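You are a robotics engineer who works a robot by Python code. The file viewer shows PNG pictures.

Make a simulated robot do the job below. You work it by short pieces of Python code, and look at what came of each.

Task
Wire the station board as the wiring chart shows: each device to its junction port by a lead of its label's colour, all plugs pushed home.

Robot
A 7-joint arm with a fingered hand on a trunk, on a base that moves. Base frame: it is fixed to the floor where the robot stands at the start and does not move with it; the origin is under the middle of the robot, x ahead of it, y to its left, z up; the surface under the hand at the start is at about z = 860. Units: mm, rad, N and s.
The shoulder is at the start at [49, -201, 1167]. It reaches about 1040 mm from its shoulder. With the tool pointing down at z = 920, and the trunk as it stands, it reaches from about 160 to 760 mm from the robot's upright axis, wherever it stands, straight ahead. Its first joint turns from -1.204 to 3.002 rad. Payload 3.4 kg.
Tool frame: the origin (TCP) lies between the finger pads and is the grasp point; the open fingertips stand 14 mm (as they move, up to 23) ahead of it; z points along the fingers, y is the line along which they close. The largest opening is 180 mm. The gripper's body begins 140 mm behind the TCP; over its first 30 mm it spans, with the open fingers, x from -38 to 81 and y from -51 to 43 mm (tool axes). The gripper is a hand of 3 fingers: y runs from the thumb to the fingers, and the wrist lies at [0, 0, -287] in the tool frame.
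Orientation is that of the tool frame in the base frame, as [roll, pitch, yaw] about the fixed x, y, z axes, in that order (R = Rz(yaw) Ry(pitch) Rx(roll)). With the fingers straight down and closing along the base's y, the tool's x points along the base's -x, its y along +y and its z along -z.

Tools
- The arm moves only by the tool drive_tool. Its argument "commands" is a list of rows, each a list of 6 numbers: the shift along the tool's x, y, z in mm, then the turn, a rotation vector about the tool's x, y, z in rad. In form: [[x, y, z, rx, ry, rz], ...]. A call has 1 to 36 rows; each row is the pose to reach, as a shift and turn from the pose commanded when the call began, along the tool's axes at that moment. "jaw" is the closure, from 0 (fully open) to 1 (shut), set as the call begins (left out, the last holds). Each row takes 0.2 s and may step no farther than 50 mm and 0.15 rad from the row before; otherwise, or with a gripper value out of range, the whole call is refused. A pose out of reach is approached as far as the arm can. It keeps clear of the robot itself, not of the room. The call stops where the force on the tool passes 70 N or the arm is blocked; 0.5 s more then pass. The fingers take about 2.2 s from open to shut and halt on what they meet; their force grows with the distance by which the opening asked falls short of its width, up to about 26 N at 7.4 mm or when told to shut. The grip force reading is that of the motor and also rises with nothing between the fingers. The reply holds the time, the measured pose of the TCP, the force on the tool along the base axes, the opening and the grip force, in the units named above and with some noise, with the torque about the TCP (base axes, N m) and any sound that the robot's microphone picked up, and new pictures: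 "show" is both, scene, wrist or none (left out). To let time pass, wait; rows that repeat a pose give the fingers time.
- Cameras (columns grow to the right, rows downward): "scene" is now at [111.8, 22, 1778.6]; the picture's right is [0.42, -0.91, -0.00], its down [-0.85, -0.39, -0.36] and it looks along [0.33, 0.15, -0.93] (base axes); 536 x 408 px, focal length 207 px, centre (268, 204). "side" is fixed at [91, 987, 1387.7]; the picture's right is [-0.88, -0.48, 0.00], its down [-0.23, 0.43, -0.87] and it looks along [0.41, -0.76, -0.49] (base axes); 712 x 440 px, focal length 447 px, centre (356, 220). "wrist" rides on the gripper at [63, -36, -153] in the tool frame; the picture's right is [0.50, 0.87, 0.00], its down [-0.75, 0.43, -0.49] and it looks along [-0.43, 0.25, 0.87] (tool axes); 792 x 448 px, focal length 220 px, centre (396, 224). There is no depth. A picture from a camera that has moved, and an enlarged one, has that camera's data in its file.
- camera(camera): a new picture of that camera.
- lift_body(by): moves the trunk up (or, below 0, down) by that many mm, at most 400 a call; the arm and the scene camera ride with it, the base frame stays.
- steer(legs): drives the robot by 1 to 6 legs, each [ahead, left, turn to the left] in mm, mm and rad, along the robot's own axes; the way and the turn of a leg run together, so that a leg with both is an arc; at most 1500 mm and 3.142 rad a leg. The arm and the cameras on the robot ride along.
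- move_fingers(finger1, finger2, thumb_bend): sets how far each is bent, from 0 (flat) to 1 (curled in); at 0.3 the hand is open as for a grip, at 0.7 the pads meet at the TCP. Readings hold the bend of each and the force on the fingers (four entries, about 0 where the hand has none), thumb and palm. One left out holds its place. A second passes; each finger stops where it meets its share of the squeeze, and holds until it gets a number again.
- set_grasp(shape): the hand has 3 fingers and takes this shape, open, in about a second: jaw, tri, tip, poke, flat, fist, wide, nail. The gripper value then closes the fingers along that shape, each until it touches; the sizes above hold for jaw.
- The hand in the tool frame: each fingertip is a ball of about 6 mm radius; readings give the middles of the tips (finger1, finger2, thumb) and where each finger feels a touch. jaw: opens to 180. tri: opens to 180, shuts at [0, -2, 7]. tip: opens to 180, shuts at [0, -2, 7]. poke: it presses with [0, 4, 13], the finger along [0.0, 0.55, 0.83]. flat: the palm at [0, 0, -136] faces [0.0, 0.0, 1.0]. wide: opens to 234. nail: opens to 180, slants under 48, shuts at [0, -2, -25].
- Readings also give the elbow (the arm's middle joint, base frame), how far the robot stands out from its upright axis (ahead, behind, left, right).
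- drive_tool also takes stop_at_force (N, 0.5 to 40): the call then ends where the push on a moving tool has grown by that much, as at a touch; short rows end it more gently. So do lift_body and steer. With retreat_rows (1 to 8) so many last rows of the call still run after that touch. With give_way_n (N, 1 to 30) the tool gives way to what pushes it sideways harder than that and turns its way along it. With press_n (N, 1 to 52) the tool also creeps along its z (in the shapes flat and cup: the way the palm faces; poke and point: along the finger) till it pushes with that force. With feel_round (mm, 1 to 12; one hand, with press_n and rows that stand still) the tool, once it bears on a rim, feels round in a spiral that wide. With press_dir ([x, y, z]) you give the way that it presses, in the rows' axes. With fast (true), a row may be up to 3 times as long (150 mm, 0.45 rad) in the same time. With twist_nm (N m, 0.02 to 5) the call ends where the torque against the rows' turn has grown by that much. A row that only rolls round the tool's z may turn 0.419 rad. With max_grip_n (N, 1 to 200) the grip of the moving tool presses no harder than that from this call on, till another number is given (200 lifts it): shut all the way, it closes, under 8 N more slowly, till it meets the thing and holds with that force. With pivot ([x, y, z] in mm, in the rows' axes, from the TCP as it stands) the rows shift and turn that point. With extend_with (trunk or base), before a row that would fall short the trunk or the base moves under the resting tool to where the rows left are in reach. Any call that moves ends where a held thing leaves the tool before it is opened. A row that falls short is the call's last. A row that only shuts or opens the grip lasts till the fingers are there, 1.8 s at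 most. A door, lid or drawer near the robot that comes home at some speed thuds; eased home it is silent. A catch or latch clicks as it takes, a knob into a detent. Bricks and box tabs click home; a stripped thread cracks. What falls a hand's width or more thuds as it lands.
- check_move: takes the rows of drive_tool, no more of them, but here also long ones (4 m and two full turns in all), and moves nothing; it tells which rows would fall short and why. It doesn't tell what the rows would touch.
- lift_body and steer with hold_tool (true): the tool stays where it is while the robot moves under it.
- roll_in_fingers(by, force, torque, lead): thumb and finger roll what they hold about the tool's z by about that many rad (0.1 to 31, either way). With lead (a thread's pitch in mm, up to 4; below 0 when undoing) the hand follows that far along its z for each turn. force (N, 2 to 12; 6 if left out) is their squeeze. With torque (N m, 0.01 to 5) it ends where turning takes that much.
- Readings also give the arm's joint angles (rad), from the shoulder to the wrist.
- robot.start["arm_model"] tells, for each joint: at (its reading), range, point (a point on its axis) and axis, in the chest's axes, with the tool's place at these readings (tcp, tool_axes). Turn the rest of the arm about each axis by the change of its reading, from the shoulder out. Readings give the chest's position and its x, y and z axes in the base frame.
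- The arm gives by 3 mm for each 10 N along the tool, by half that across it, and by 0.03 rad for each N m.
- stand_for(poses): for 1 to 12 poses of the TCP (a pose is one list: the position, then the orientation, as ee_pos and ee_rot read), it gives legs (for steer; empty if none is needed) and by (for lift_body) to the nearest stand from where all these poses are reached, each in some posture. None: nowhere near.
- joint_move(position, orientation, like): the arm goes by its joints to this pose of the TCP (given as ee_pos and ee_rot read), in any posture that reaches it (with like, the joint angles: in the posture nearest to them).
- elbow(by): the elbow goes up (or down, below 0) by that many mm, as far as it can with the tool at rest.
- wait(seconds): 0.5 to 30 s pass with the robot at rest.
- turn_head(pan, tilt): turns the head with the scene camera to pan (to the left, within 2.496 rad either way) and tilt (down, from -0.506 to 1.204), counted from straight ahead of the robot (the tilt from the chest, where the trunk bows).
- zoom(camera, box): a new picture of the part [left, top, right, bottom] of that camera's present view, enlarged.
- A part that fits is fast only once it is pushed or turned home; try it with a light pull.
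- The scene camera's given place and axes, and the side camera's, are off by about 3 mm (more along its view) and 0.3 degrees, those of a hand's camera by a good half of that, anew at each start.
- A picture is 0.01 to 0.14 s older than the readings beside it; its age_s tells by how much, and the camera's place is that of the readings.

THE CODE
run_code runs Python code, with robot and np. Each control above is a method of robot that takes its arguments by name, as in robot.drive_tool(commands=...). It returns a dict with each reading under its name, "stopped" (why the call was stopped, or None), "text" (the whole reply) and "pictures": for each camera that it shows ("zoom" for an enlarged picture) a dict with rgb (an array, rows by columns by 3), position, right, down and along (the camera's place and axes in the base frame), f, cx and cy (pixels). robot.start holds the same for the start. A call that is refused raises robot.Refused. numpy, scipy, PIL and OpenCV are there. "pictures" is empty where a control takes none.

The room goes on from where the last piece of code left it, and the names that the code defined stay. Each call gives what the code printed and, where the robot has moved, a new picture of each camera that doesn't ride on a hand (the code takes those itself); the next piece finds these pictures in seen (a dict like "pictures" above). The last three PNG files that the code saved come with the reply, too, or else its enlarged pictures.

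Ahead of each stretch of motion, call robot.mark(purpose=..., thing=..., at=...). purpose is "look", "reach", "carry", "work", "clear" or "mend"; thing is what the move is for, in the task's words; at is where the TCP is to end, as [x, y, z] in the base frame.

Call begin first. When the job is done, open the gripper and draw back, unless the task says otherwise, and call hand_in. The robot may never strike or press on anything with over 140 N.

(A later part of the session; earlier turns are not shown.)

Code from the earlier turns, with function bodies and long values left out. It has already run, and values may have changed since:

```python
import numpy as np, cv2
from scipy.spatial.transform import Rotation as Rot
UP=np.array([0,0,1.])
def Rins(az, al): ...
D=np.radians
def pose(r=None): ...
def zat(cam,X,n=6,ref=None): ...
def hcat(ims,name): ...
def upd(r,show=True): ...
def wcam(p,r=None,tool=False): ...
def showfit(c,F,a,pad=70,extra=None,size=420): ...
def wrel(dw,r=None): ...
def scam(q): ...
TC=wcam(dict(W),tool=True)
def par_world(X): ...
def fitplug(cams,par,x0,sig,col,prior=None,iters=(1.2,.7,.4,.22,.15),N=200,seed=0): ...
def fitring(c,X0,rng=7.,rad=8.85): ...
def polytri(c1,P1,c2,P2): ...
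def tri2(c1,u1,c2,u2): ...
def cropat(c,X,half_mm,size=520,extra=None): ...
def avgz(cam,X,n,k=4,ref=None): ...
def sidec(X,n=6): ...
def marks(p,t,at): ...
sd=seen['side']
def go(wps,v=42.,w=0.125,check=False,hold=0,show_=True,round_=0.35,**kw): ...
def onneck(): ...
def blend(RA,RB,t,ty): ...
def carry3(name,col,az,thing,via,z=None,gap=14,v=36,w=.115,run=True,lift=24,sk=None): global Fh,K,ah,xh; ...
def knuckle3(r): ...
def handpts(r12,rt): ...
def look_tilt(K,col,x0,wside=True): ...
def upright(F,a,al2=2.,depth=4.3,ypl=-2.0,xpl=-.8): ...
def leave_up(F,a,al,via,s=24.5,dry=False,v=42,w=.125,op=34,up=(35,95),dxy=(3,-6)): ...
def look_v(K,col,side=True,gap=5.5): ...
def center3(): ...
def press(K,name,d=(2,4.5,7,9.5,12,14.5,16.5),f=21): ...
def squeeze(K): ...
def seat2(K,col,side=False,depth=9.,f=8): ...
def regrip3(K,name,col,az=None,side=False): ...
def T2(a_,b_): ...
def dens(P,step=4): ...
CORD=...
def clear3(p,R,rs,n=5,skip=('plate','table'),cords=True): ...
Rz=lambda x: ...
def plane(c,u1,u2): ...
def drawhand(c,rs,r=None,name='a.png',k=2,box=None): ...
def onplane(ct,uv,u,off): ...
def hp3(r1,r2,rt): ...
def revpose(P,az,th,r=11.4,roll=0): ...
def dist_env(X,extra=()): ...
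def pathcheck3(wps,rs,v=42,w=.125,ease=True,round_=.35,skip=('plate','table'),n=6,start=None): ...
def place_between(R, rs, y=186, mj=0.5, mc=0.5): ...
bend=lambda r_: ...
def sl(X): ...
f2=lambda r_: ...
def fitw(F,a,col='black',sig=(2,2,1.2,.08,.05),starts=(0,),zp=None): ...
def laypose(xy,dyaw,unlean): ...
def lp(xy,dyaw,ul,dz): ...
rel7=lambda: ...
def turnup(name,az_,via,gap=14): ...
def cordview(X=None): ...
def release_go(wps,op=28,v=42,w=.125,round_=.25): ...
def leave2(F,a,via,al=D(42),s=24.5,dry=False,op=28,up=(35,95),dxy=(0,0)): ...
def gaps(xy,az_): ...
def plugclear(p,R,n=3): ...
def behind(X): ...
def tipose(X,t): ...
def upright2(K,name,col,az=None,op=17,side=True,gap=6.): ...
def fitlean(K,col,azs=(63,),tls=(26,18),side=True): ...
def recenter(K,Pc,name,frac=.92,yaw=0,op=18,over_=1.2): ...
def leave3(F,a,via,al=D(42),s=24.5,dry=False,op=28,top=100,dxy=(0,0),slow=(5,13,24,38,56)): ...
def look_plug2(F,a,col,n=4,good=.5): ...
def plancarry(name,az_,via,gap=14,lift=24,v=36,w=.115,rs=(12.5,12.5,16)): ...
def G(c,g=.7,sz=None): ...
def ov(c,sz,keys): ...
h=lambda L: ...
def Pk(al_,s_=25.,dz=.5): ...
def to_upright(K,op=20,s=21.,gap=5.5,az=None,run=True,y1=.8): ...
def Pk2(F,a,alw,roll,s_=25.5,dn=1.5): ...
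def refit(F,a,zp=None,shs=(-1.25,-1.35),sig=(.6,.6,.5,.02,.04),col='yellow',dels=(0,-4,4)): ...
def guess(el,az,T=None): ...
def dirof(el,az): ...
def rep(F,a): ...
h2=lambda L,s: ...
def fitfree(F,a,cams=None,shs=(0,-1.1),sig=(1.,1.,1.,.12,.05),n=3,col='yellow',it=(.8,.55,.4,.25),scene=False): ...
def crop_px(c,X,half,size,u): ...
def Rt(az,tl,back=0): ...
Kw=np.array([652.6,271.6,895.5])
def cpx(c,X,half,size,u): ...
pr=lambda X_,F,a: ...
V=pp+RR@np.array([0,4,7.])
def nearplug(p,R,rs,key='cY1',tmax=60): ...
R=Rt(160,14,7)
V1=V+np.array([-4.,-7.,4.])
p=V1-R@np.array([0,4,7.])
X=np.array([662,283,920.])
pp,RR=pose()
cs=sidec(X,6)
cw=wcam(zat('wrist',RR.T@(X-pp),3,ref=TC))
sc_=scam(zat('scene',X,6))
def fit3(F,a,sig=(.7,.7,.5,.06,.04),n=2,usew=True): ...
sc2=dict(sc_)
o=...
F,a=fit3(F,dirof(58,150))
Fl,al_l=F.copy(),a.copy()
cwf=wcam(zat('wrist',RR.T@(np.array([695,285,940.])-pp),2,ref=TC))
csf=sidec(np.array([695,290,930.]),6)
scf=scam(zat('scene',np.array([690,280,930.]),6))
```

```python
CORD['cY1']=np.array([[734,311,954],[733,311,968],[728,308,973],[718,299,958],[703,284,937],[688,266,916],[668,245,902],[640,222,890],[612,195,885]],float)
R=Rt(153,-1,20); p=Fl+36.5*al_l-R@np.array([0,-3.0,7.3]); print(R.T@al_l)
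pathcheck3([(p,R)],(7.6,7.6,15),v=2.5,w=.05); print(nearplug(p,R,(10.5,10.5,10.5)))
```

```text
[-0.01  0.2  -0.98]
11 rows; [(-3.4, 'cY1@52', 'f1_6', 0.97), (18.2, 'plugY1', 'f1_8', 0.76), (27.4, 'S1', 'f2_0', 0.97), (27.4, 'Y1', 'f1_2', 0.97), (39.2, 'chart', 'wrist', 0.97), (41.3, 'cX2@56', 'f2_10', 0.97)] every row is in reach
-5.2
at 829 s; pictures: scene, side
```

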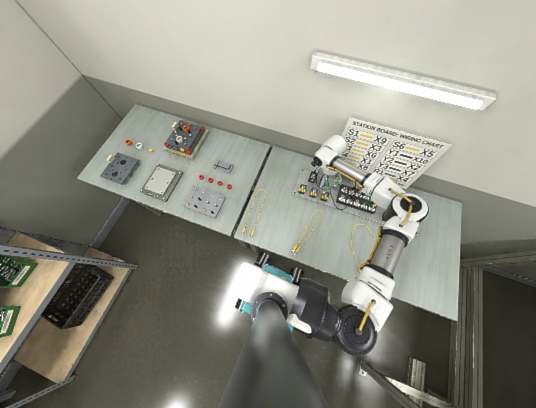

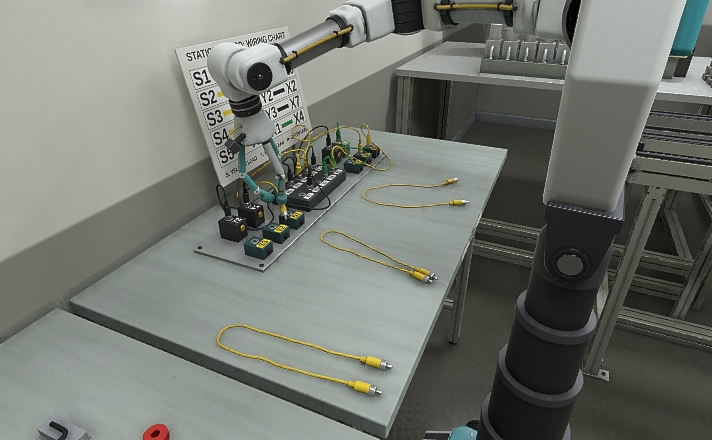

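```python
R=Rt(158,-2.5,19.5); p=Fl+36.5*al_l-R@np.array([0,-3.0,7.3]); print(R.T@al_l,nearplug(p,R,(10.5,10.5,10.5)))
marks('mend','neck of the yellow plug on S1',p)
r=upd(robot.move_fingers(thumb_bend=bend(14.)))
r=go([(p,R)],v=2.6,w=.055,hold=2)
F,a=fit3(Fl,al_l,sig=(.8,.8,.6,.08,.06)); pp,RR=pose()
print('neck mid in hand',RR.T@(F+36*a-pp))
X=F+25*a; cs=sidec(X,6); cw=wcam(zat('wrist',RR.T@(X-pp),3,ref=TC)); sc_=scam(zat('scene',X,6))
hcat([cropat(cw,X,45,600),cropat(cs,X,45,600),cropat(sc_,X,45,600)],'b.png')
```

```text
[-0.03  0.19 -0.98] -3.7
t 830.1 stop: None | p [678.1, 281.1, 944.3] F [0.2, 0.9, 1.0] M [-0.01, 0.0, -0.01] open 8.1 grip 0.7 
   ff [0.1, 0.1, 0.0, 0.1, 0.7, 0.0] tips [[7.3, 4.2, 6.7], [-7.7, 4.8, 7.7], [0.3, -18.2, 8.2]] q [1.569, 0.281, -1.843, 1.456, 1.576, -1.508, 1.532]
   >> ['mean force: [-0.16, 0.24, 0.11]', 'touch: [-, -, [0.0, -17.2, 14.2]]', 'stops so far: 1']
t 832.7 stop: None | p [671.1, 278.5, 937.3] F [0.3, 0.4, -0.8] M [-0.05, 0.02, 0.01] open 5.9 grip 0.1 
   ff [0.0, 0.0, 0.1, 0.0, 0.0, 0.0] tips [[7.3, 4.2, 6.7], [-7.1, 4.4, 8.3], [-0.3, -15.9, 8.0]] q [1.456, 0.37, -1.656, 1.227, 1.85, -1.496, 1.204]
   >> ['mean force: [0.01, -0.16, 0.22]', "joints allow a turn about the tool's z of: [1.92, -4.189]", 'stops so far: 1']
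[650.9 286.5 897. ] [159.1  60.5] [-0.7 -0.8 -0.1 -0.1] 1.13
in hand [-1.7 -6.4 45.3] al 9.2 yaw 2.4 tip [646.6 288.1 888.8]
  s 40.1 dist 8.5 [ 6.1  5.5 -2.1] [675.4 284.9 929.8]
  s 37.9 dist 8.5 [ 1.4 -8.  -2.3] [669.7 271.8 927.7]
  s 35.3 dist 15.3 [-12.5   4.6   7.5] [654.6 284.9 935.3]
neck mid in hand [-0.17 -0.64  9.75]
at 833 s; pictures: scene, side, a.png, b.png
```

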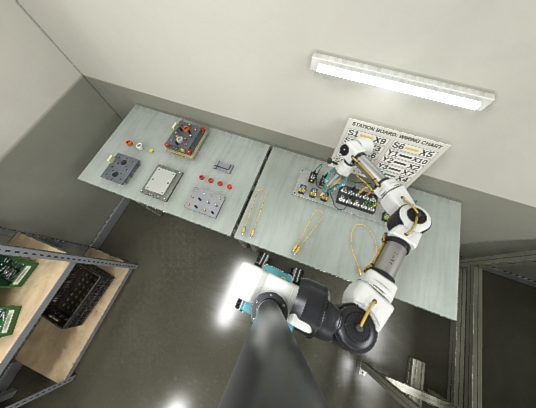

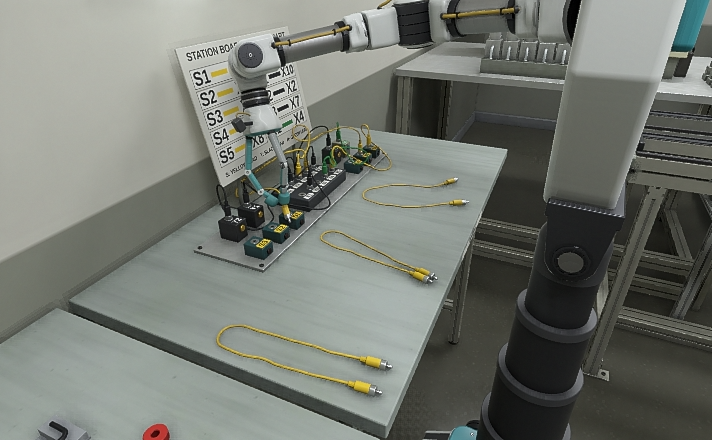

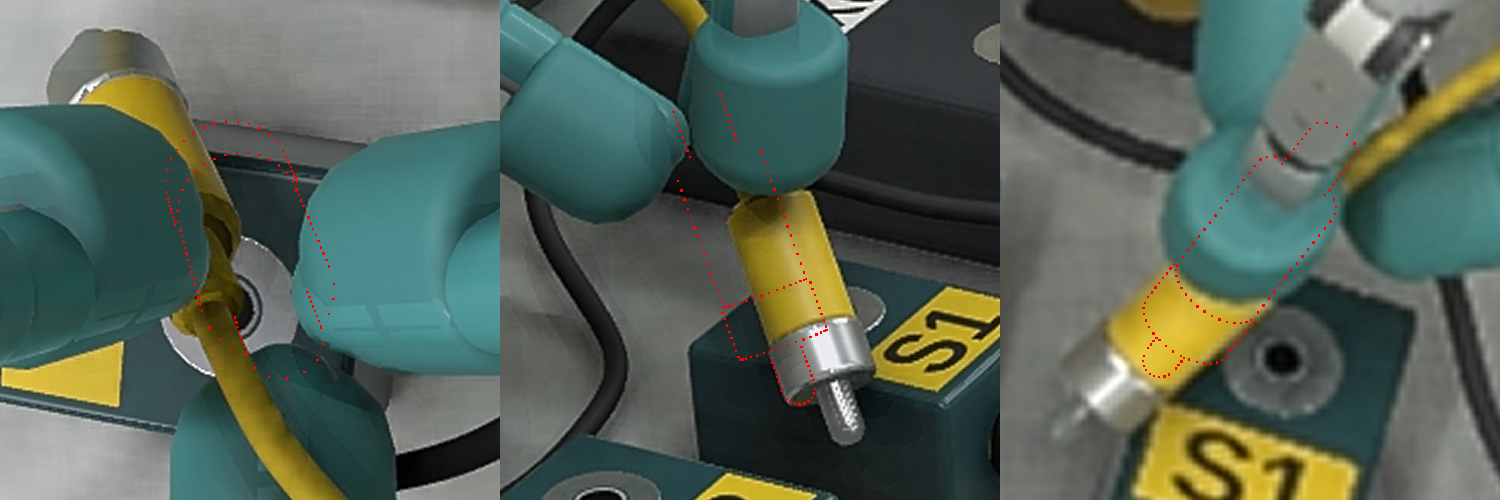

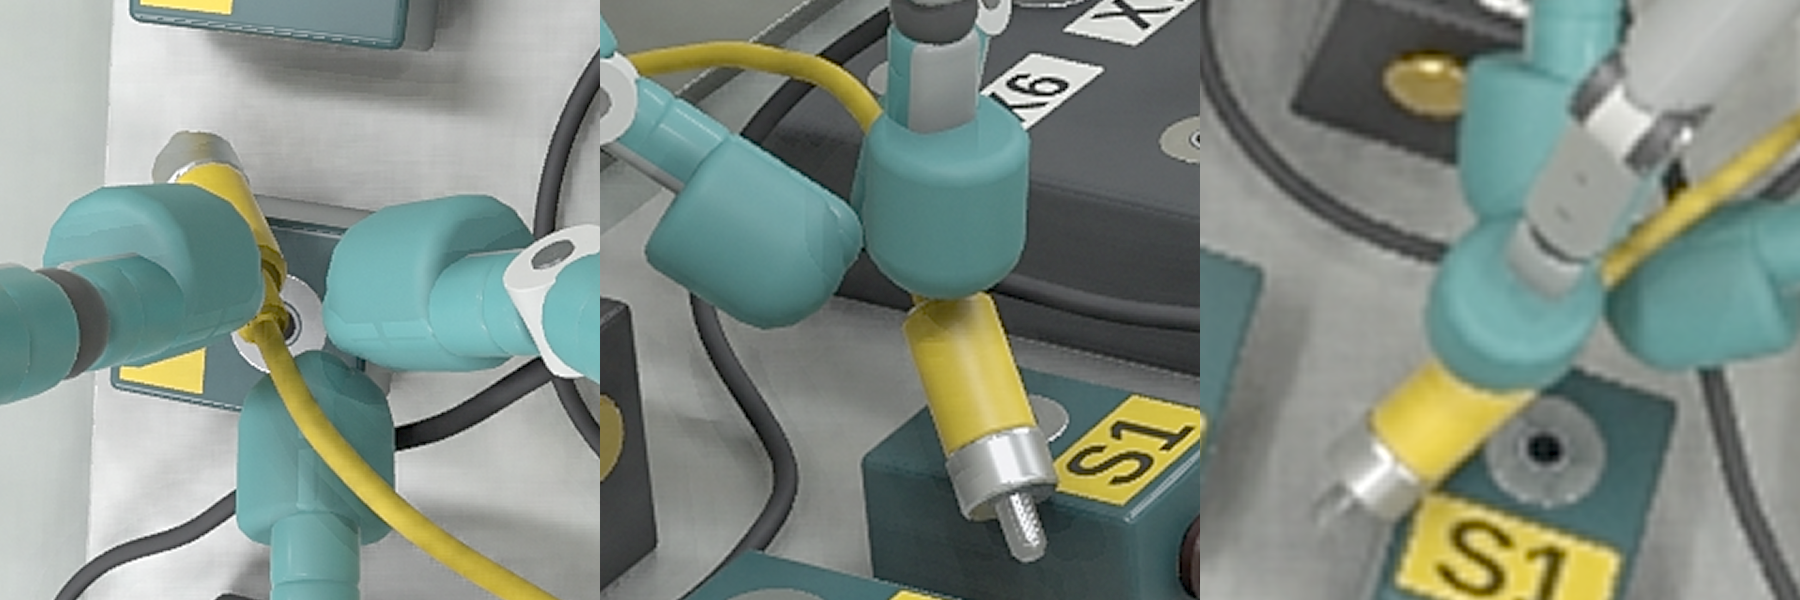

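```python
sc2=dict(sc_); sc2['position']=np.array(sc_['position'])+np.array([-1.,5.6,0])
tp,e1=tri2(cs,cpx(cs,X,45,600,(1029-600,558)),sc2,cpx(sc_,X,45,600,(1325-1200,516))); print(tp,e1)
o=polytri(cw,[cpx(cw,X,45,600,u) for u in ((268,335),(285,378),(310,425),(350,475),(410,525),(480,570))],sc2,[cpx(sc_,X,45,600,(u-1200,v)) for u,v in ((1560,320),(1605,272),(1660,225),(1720,182),(1795,130))])
print([ (RR.T@(np.array(q[0][:3])-pp)).round(1).tolist() for q in o])
a0=dirof(52,150); F,a=fit3(tp+9.5*a0,a0)
print('neck top in hand',RR.T@(F+41*a-pp),'shoulder',RR.T@(F+31*a-pp))
```

```text
[630.6  297.73 891.  ] 1.0807855324017648
[379.9  243.98] [[660.7, 277.9, 927.0, -0.1]]
[388.95 266.88] [[666.5, 274.8, 935.0, -0.0]]
[402.27 291.91] [[672.5, 270.9, 940.4, -0.0]]
[423.57 318.54] [[679.7, 266.3, 942.7, -0.1]]
[455.52 345.16] [[688.9, 261.2, 941.8, -0.1]]
[492.8  369.13] [[698.9, 255.1, 935.9, -3.5]]
[[-4.8, -5.3, 12.8], [-5.2, -2.0, 3.0], [-6.4, 2.7, -4.6], [-7.9, 9.8, -9.7], [-9.2, 19.9, -12.5], [-11.3, 32.7, -11.1]]
[635.1 294.7 898.1] [147.9  44.7] [-1.  -0.7 -0.2 -0.1] 1.53
in hand [  0.  -23.3  50.5] al 24.4 yaw -5.6 tip [629.4 298.3 891.4]
  s 50.3 dist 14.1 [10.   9.2 -3.6] [675.4 284.9 929.8]
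  s 50.3 dist 8.1 [ 4.3 -3.9 -5.7] [669.7 271.8 927.7]
  s 41.6 dist 11.4 [-5.6  5.9  8. ] [654.6 284.9 935.3]
neck top in hand [-3.95 -6.48 13.33] shoulder [ -2.98 -10.6   22.4 ]
at 833 s; pictures: a.png
```

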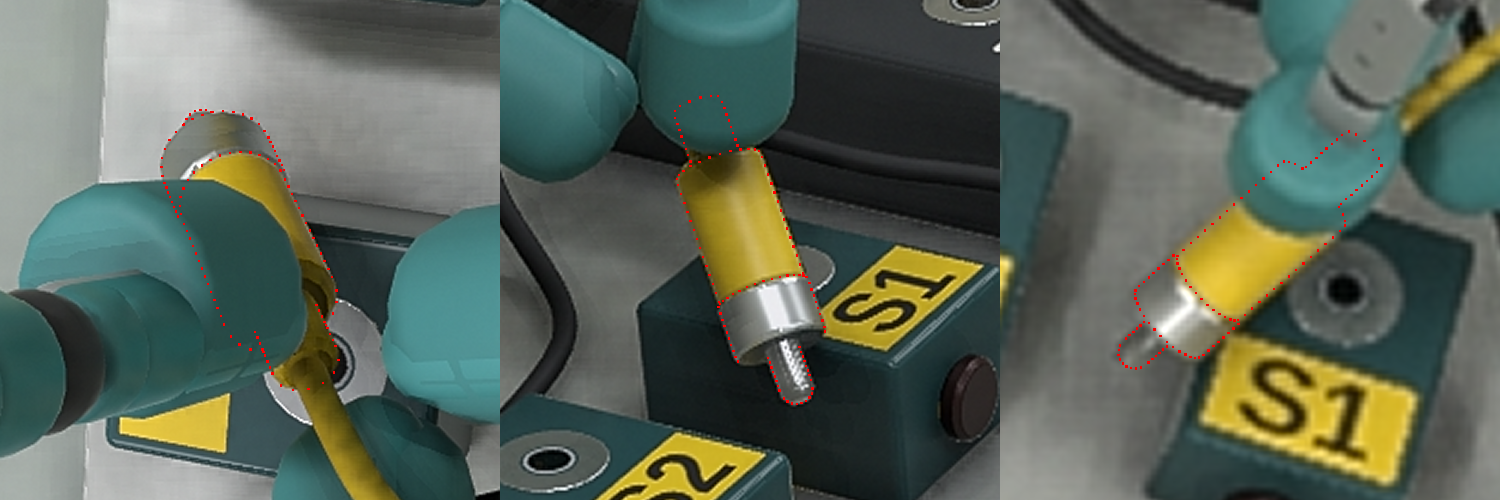

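```python
r=upd(robot.move_fingers(finger2=bend(5.5),thumb_bend=bend(4.5))); print(r['bend'])
X=F+25*a; pp,RR=pose(); cs=sidec(X,6); cw=wcam(zat('wrist',RR.T@(X-pp),3,ref=TC)); sc_=scam(zat('scene',X,6))
hcat([cropat(cw,X,45,600),cropat(cs,X,45,600),cropat(sc_,X,45,600)],'b.png')
```

```text
t 834.1 stop: None | p [671.0, 278.6, 937.3] F [0.6, -0.2, 0.2] M [-0.02, 0.0, -0.02] open 0.2 grip 0.4 
   ff [0.1, 0.0, 0.0, 0.1, 0.1, 0.0] tips [[7.3, 4.2, 6.7], [-7.3, 6.8, 7.5], [-0.1, -7.0, 6.8]] q [1.456, 0.37, -1.656, 1.227, 1.85, -1.496, 1.204]
   >> ['mean force: [-0.23, 0.05, -0.27]', 'stops so far: 1']
[0.69, 0.69, 0.69]
at 834 s; pictures: scene, side, b.png
```

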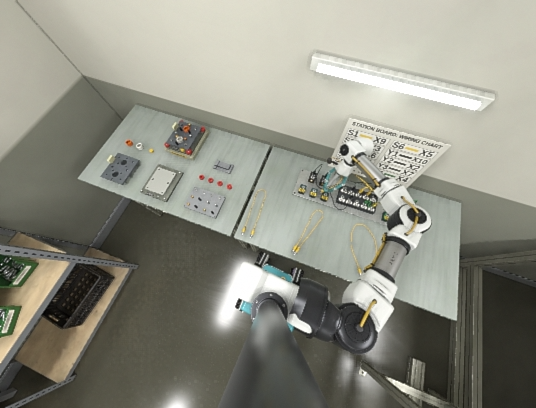

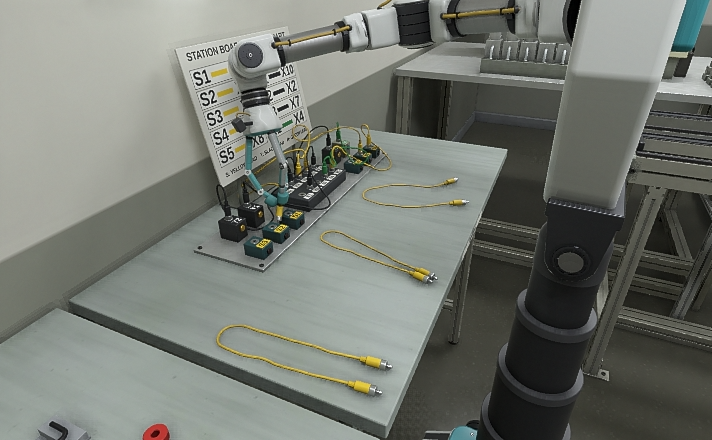

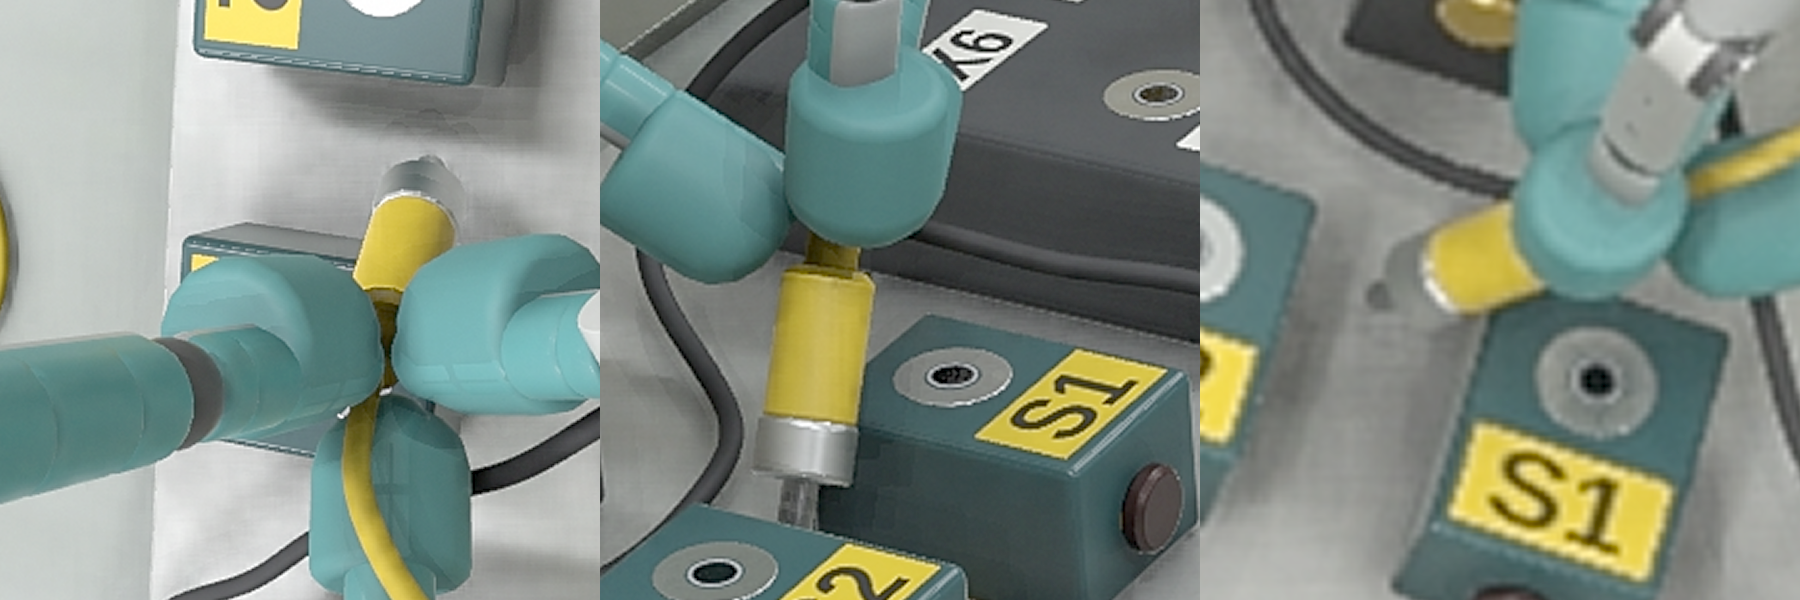

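```python
r=upd(robot.move_fingers(finger2=bend(2.),thumb_bend=bend(1.5))); print(r['bend'])
pp,RR=pose(); cs=sidec(X,6); cw=wcam(zat('wrist',RR.T@(X-pp),3,ref=TC)); sc_=scam(zat('scene',X,6))
hcat([cropat(cw,X,45,600),cropat(cs,X,45,600),cropat(sc_,X,45,600)],'b.png')
```

```text
t 835.7 stop: None | p [671.0, 278.6, 937.3] F [0.2, -0.9, 0.0] M [0.01, -0.01, -0.01] open 0.2 grip 1.2 
   ff [0.1, 0.9, 0.1, 0.0, 1.4, 0.0] tips [[7.7, 4.8, 6.8], [-6.5, 7.9, 6.6], [-0.1, -2.5, 5.9]] q [1.456, 0.37, -1.656, 1.227, 1.852, -1.496, 1.204]
   >> ['mean force: [-0.19, 0.63, 0.02]', 'touch: [-, [-2.8, 5.1, 8.4], [0.6, 2.1, 8.5]]', 'stops so far: 1']
[0.69, 0.69, 0.72]
at 836 s; pictures: scene, side, b.png
```

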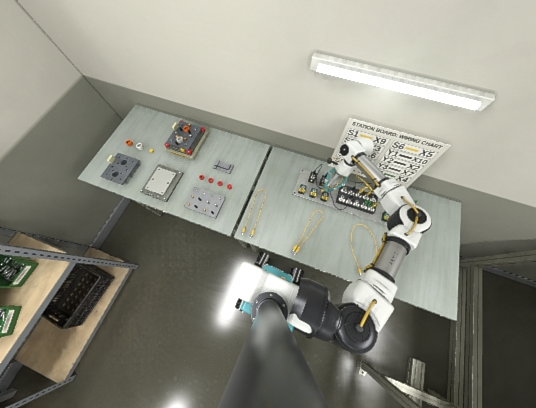

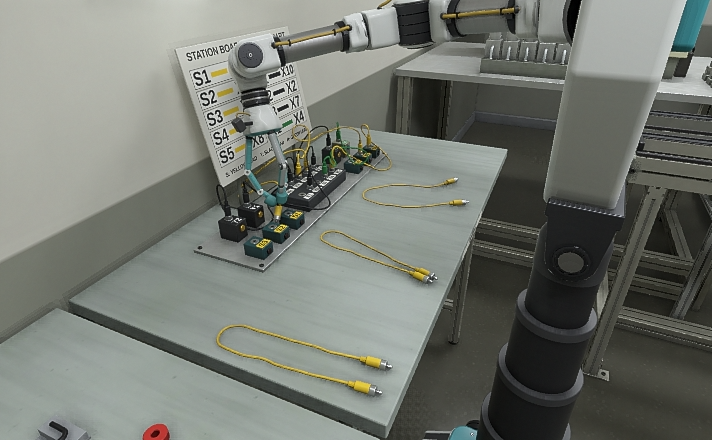

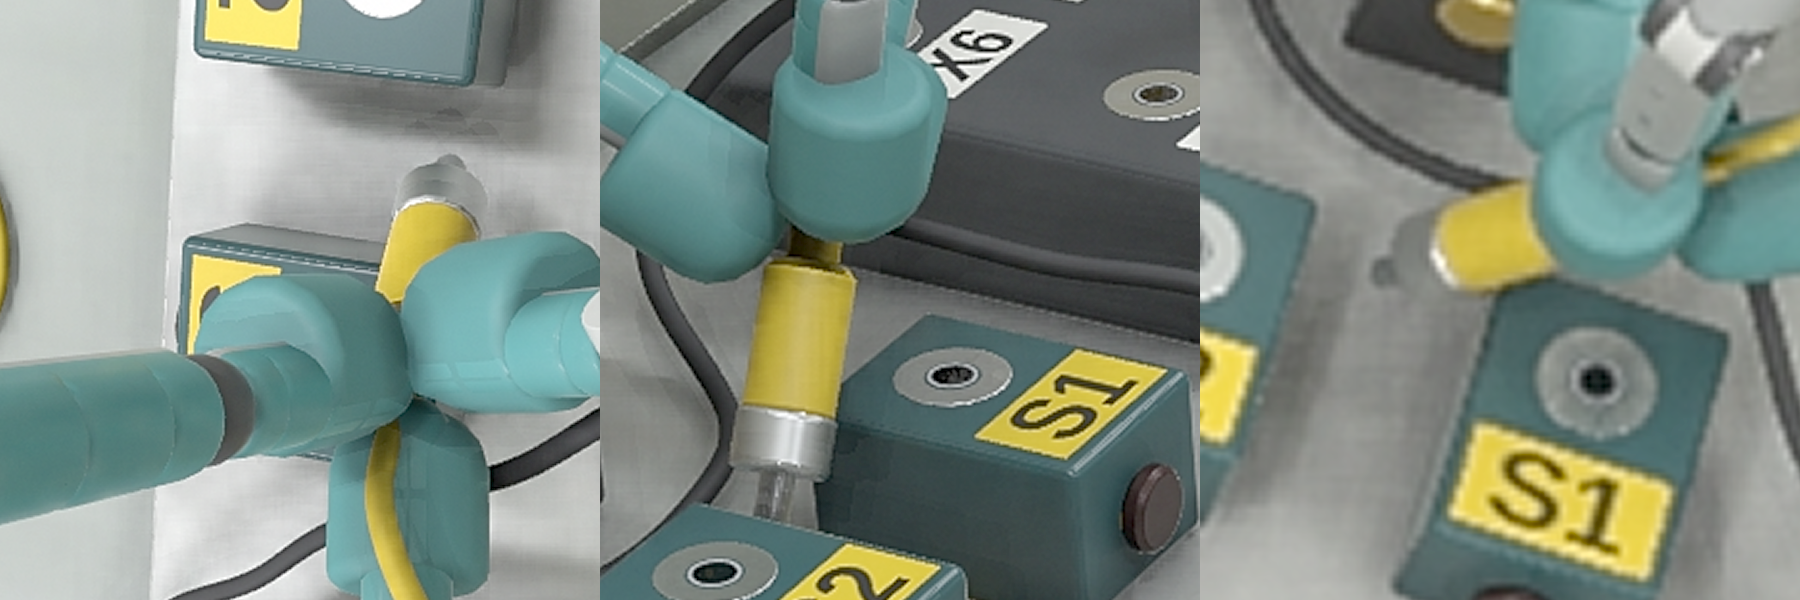

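```python
sc2=dict(sc_); sc2['position']=np.array(sc_['position'])+np.array([-1.,5.6,0])
tp,e1=tri2(cw,cpx(cw,X,45,600,(452,160)),sc2,cpx(sc_,X,45,600,(1380-1200,272))); nt=pp+RR@np.array([0,3,12.]); print(tp,e1,nt,np.linalg.norm(nt-tp))
a0=(nt-tp)/np.linalg.norm(nt-tp); F,a=fit3(tp+9.5*a0,a0,sig=(1,1,.7,.08,.05))
print('neck top in hand',RR.T@(F+41*a-pp),'shoulder',RR.T@(F+31*a-pp),RR.T@a)
```

```text
[662.34 307.02 884.95] 0.1413198007021197 [669.92 279.54 925.01] 49.17189993668814
[663.8 301.5 890.9] [104.   54.5] [-1.  -0.7 -0.2 -0.3] 1.37
in hand [16.7  2.  49.4] al 2.0 yaw -26.0 tip [662.4 306.8 883.2]
  s 42.3 dist 10.7 [6.3 7.6 4.2] [676.  285.2 929.6]
  s 48.8 dist 4.8 [ 2.8 -3.  -2.5] [673.4 271.  928.1]
  s 46.3 dist 7.2 [-3.3  5.   4. ] [667.  280.3 932.6]
neck top in hand [-1.28  3.29 12.58] shoulder [ 3.11  2.98 21.56] [-0.44  0.03 -0.9 ]
at 836 s; pictures: a.png
```

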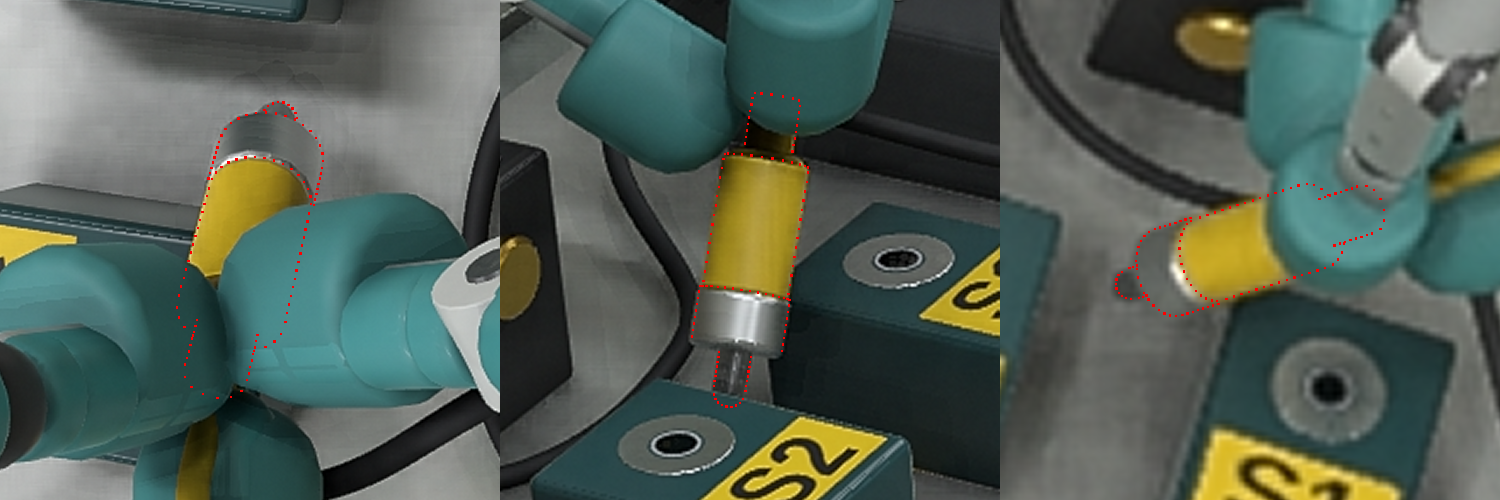

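```python
PN=np.array([-3.3,2.7,7.]); pp,RR=pose(); P0=pp+RR@PN; ah=RR.T@a; Fh=RR.T@(F-pp); print(P0)
def Rt2(az,tl,toward):
    d=np.array([np.cos(D(toward)),np.sin(D(toward)),0]); return Rot.from_rotvec(np.cross(UP,d)*D(tl)).as_matrix()@Rins(D(az),0)
R=Rt2(108,12,18); print('plug axis if rigid',R@ah)
P1=np.array([652.,264.,958.])
wps=[(P0+UP*20-blend(RR,R,.1,.1)@PN,blend(RR,R,.1,.1)),((P0+P1)/2+UP*15-blend(RR,R,.55,.55)@PN,blend(RR,R,.55,.55)),(P1-R@PN,R)]
pl=pathcheck3(wps,(8,10,3),v=8,w=.09); print([(p_+R_@(Fh-9.5*ah)).round(0).tolist() for p_,R_ in pl])
```

```text
[669.97 275.77 929.68]
plug axis if rigid [-0.22 -0.1   0.97]
14 rows; [(-1.3, 'cY1@40', 'f1_7', 0.0), (19.3, 'plugY1', 'f1_8', 0.0), (29.6, 'Y1', 'f1_2', 0.0), (29.7, 'S1', 'f2_0', 0.0), (38.8, 'chart', 'wrist', 0.0), (41.7, 'cX2@56', 'f2_9', 0.0)] every row is in reach
[[663.0, 307.0, 887.0], [664.0, 306.0, 894.0], [666.0, 305.0, 901.0], [667.0, 303.0, 903.0], [668.0, 299.0, 904.0], [669.0, 296.0, 904.0], [669.0, 293.0, 905.0], [669.0, 289.0, 906.0], [669.0, 285.0, 906.0], [668.0, 281.0, 905.0], [667.0, 277.0, 904.0], [666.0, 273.0, 904.0], [665.0, 270.0, 903.0], [664.0, 269.0, 903.0]]
at 836 s; pictures: scene, side
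```

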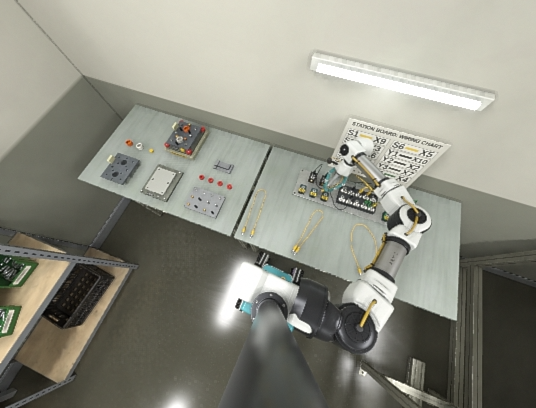

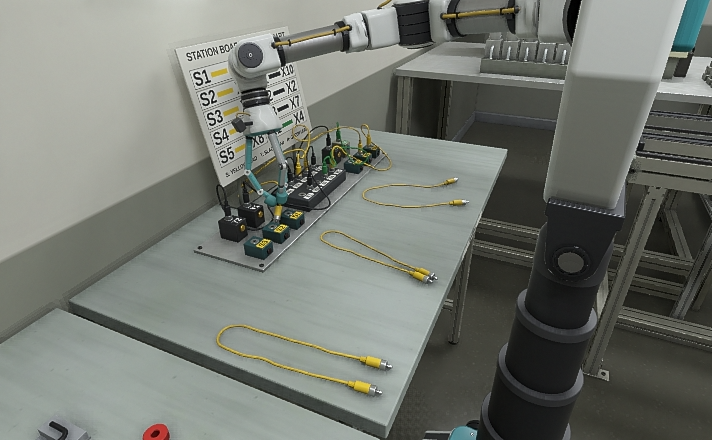

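```python
R=Rt2(108,8,18); P1=np.array([652.,266.,960.])
wps=[(P0+UP*21-blend(RR,R,.08,.08)@PN,blend(RR,R,.08,.08)),((P0+P1)/2+UP*15-blend(RR,R,.55,.55)@PN,blend(RR,R,.55,.55)),(P1-R@PN,R)]
marks('mend','yellow plug over S1',wps[-1][0])
r=go(wps,v=7,w=.085,hold=2)
X=np.array([654,270,930.]); pp,RR=pose(); cs=sidec(X,6); cw=wcam(zat('wrist',RR.T@(X-pp),3,ref=TC)); sc_=scam(zat('scene',X,6))
hcat([cropat(cw,X,50,600),cropat(cs,X,50,600),cropat(sc_,X,50,600)],'b.png')
```

```text
t 839.2 stop: None | p [654.0, 271.0, 966.2] F [0.6, 0.9, -0.7] M [0.01, 0.02, 0.02] open 0.2 grip 0.6 
   ff [0.0, 1.8, 0.0, 0.0, 0.0, 0.1] tips [[6.5, 4.0, 7.5], [-5.2, 2.8, 6.3], [-0.3, -6.1, 7.2]] q [1.62, 0.414, -1.826, 1.56, 1.716, -1.431, 2.372]
   >> ['mean force: [-0.08, -0.53, -0.43]', 'touch: [-, [-2.5, 0.4, 10.3], -]', "joints allow a turn about the tool's z of: [0.698, -5.236]", 'stops so far: 1']
at 839 s; pictures: scene, side, b.png
```

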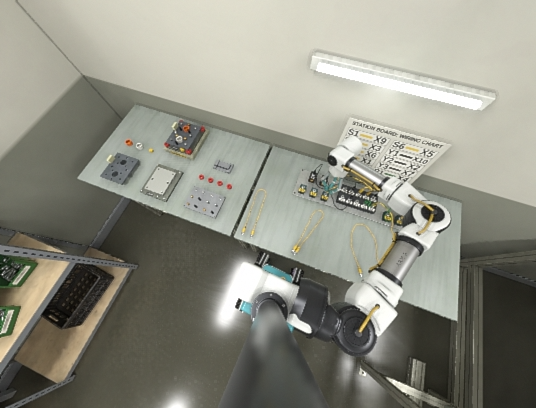

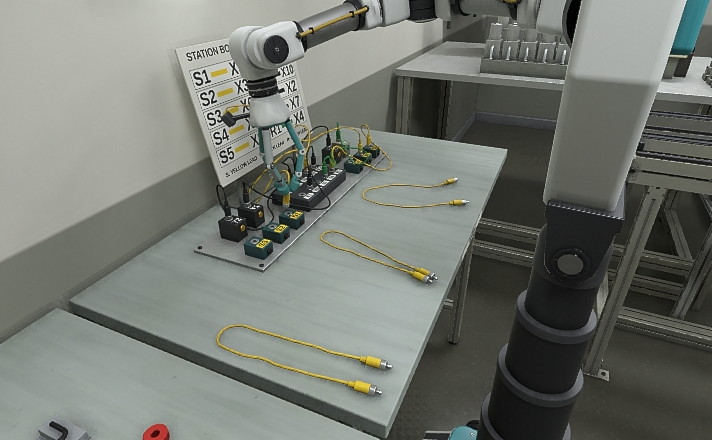

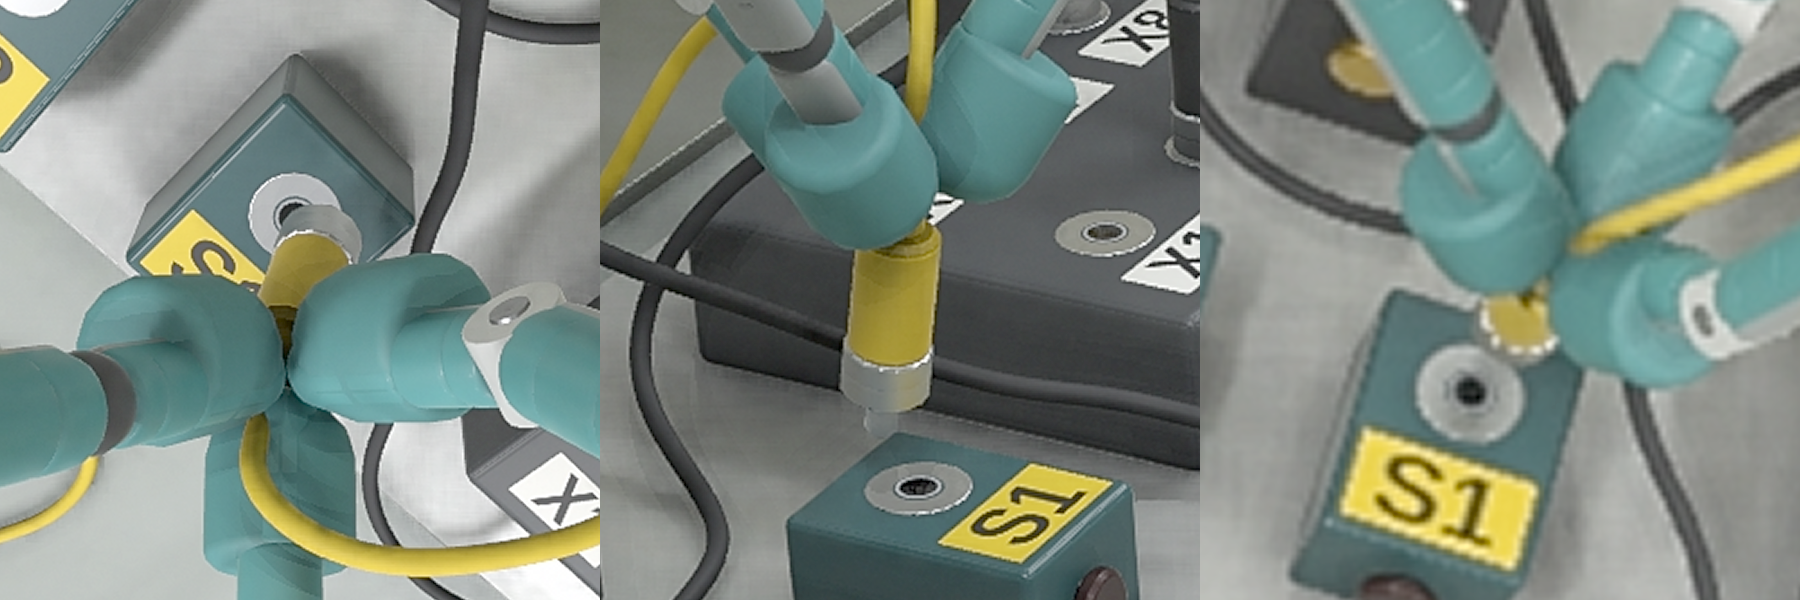

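```python
sc2=dict(sc_); sc2['position']=np.array(sc_['position'])+np.array([-1.,5.6,0])
o=polytri(cw,[cpx(cw,X,50,600,u) for u in ((258,418),(252,450),(256,485),(285,525),(340,552),(420,563))],sc2,[cpx(sc_,X,50,600,(u-1200,v)) for u,v in ((1560,255),(1577,243),(1620,225),(1680,200),(1740,175),(1798,152))])
print([ (RR.T@(np.array(q[0][:3])-pp)).round(1).tolist() for q in o])
a0=R@ah; F,a=fit3(pp+RR@Fh,RR@ah,sig=(1.5,1.5,1,.3,.06),n=3)
print('neck top in hand',RR.T@(F+41*a-pp),'shoulder',RR.T@(F+31*a-pp),RR.T@a)
```

```text
[372.37 288.67] [[649.3, 270.9, 962.5, -0.0]]
[369.03 306.47] [[648.0, 270.0, 968.5, -0.0]]
[371.25 325.94] [[647.6, 267.9, 974.4, -0.0]]
[387.39 348.2 ] [[649.7, 263.5, 980.8, -0.0]]
[417.99 363.22] [[654.6, 257.5, 984.6, -0.0]]
[462.5  369.34] [[662.3, 250.1, 985.6, -0.1]]
[[-3.9, -1.4, 4.3], [-6.3, -0.9, -1.4], [-8.1, 0.9, -7.1], [-8.4, 5.7, -13.6], [-6.2, 12.9, -17.8], [-1.4, 22.4, -19.5]]
[658.5 271.  913.5] [ 4.6 78.6] [-1.2 -0.3 -0.3 -0.4] 1.35
in hand [11.7  1.7 51.5] al -3.1 yaw -19.2 tip [660.4 271.1 904.2]
  s 43.1 dist 10.6 [10.3 -1.4  2. ] [660.3 268.9 957.8]
  s 48.1 dist 3.8 [ 0.1 -3.8 -0. ] [649.1 266.5 960.7]
  s 46.1 dist 6.3 [1.4 6.2 0.4] [650.8 276.4 959.1]
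neck top in hand [-1.76 -0.42 12.85] shoulder [ 1.53  0.08 22.28] [-0.33 -0.05 -0.94]
at 839 s; pictures: a.png
```

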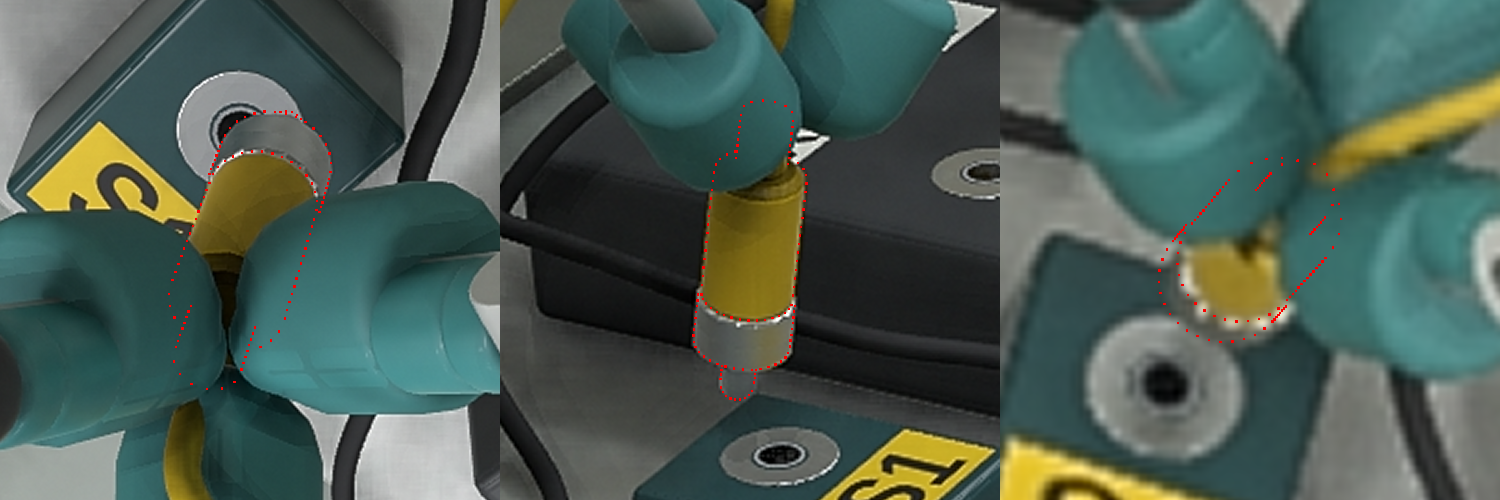

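```python
ck=wcam(avgz('wrist',RR.T@(Kw-pp),6,k=2,ref=TC)); K1,s1=fitring(ck,Kw,5); print(K1,s1)
Kw=K1.copy(); tip=F-9.5*a; d=Kw+UP*3.2-tip; print(d)
r=upd(robot.drive_tool(commands=[wrel(d*k) for k in (.2,.5,.8,1,1)]))
p1,R1=pose(); F,a=fit3(F+p1-pp,a,sig=(.7,.7,.5,.2,.04)); print('tip-K',F-9.5*a-Kw)
```

```text
[651.4 271.7 895.5] 0.8511382341384888
[-8.97  0.56 -5.52]
t 840.4 stop: None | p [646.2, 270.1, 961.4] F [0.4, -1.0, -0.2] M [0.02, -0.02, 0.01] open 0.2 grip 0.8 
   ff [0.0, 1.8, 0.0, 0.0, 0.0, 0.0] tips [[6.5, 4.0, 7.5], [-5.2, 2.8, 6.3], [-0.3, -6.1, 7.2]] q [1.614, 0.428, -1.831, 1.597, 1.703, -1.421, 2.396]
   >> ['touch: [-, [-3.4, 1.2, 10.2], -]', "joints allow a turn about the tool's z of: [0.524, -5.411]", 'stops so far: 1']
[650.1 270.1 907.7] [ 7.3 80.4] [-1.2 -0.5 -0.5  0.1] 1.3
in hand [11.3  1.4 52.6] al -2.0 yaw -17.6 tip [651.7 270.3 898.4]
  s 44.3 dist 10.0 [ 9.8 -1.2  1.6] [652.5 268.  953. ]
  s 49.0 dist 3.5 [-0.6 -3.5 -0.2] [641.3 265.6 955.9]
  s 47.0 dist 6.5 [0.7 6.4 0.3] [643.  275.5 954.3]
tip-K [ 0.26 -1.41  2.87]
at 840 s; pictures: scene, side, a.png
```

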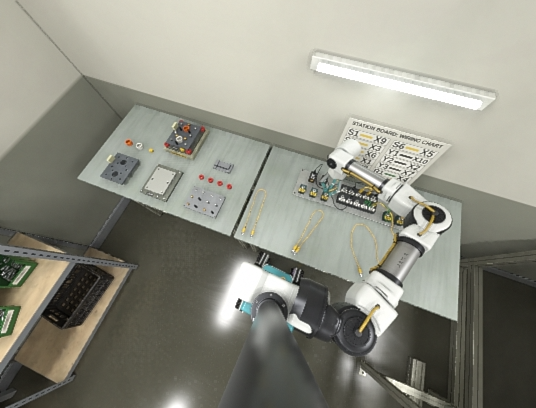

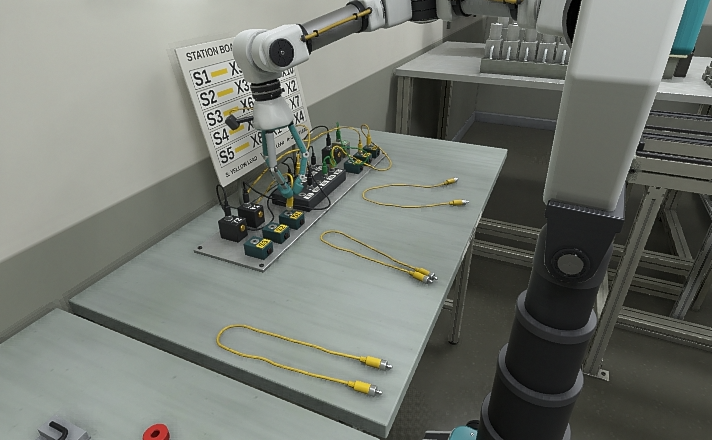

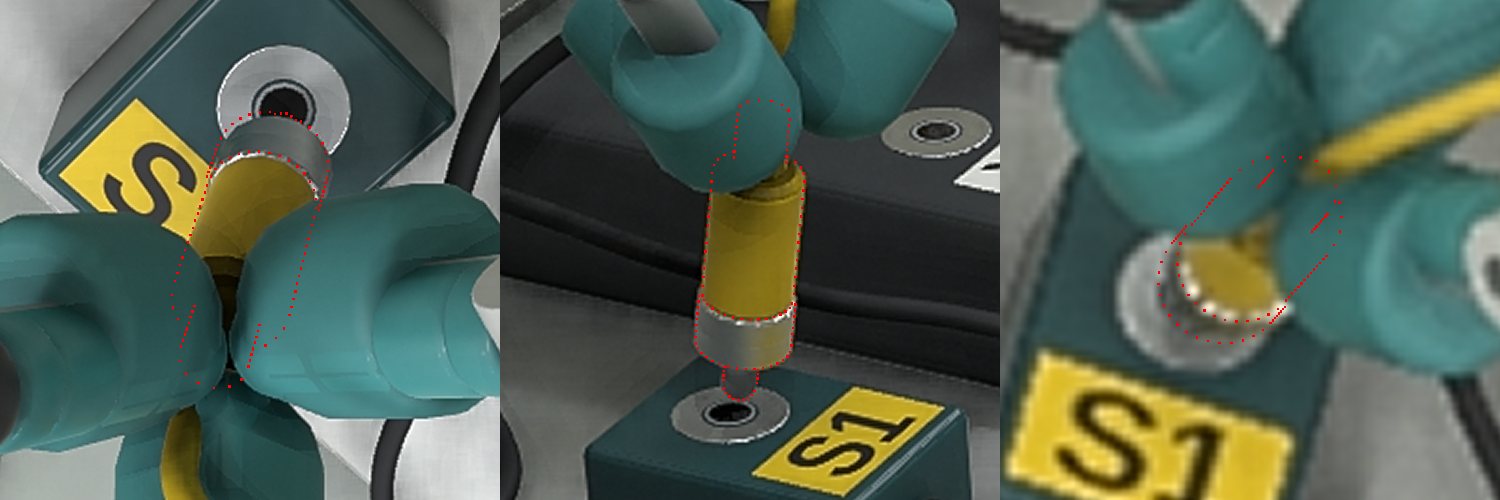

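```python
pp,RR=pose(); d=np.array([.5,1.6,0])
rows=[d*.6,d+[0,0,-1],d+[.1,0,-3],d+[.4,0,-5],d+[.8,0,-6.6],d+[1.1,0,-8]]
r=upd(robot.drive_tool(commands=[wrel(x) for x in rows],stop_at_force=3))
p1,R1=pose(); F,a=fit3(Kw-UP*3.5+9.5*a,a,sig=(.7,.7,.8,.2,.04)); print('tip-K',F-9.5*a-Kw); print('neck top in hand',R1.T@(F+41*a-p1))
```

```text
t 842.3 stop: stopped in row 6: the force on the tool changed by as much as was asked; the commanded pose now lies on the row's line, as far along as the tool got | p [646.5, 272.9, 954.9] F [-0.4, -0.2, 0.0] M [0.0, 0.03, 0.01] open 0.2 grip 0.0 
   ff [0.0, 0.0, 0.1, 0.0, 0.1, 0.0] tips [[7.6, 4.2, 6.7], [-5.8, 5.9, 7.1], [-0.3, -3.4, 5.6]] q [1.604, 0.421, -1.831, 1.585, 1.698, -1.417, 2.391]
   >> ["joints allow a turn about the tool's z of: [0.524, -5.236]", 'stops so far: 1', "stopped in row 6: the force on the tool changed by as much as was asked; the commanded pose now lies on the row's line, as far along as the tool got"]
[650.6 272.3 903.5] [16.6 79.9] [-0.9 -0.8 -0.   0.1] 1.35
in hand [11.   2.1 50.3] al -0.6 yaw -18.3 tip [652.2 272.8 894.2]
  s 42.4 dist 10.8 [10.6  0.8  1.9] [654.  271.  947.2]
  s 46.2 dist 4.9 [-0.9 -4.8 -0.4] [641.9 265.2 948.7]
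  s 46.0 dist 6.0 [1.6 5.8 0.6] [644.4 275.8 949.4]
tip-K [ 0.81  1.1  -1.31]
neck top in hand [-1.9   1.68 11.37]
at 842 s; pictures: scene, side, a.png
```

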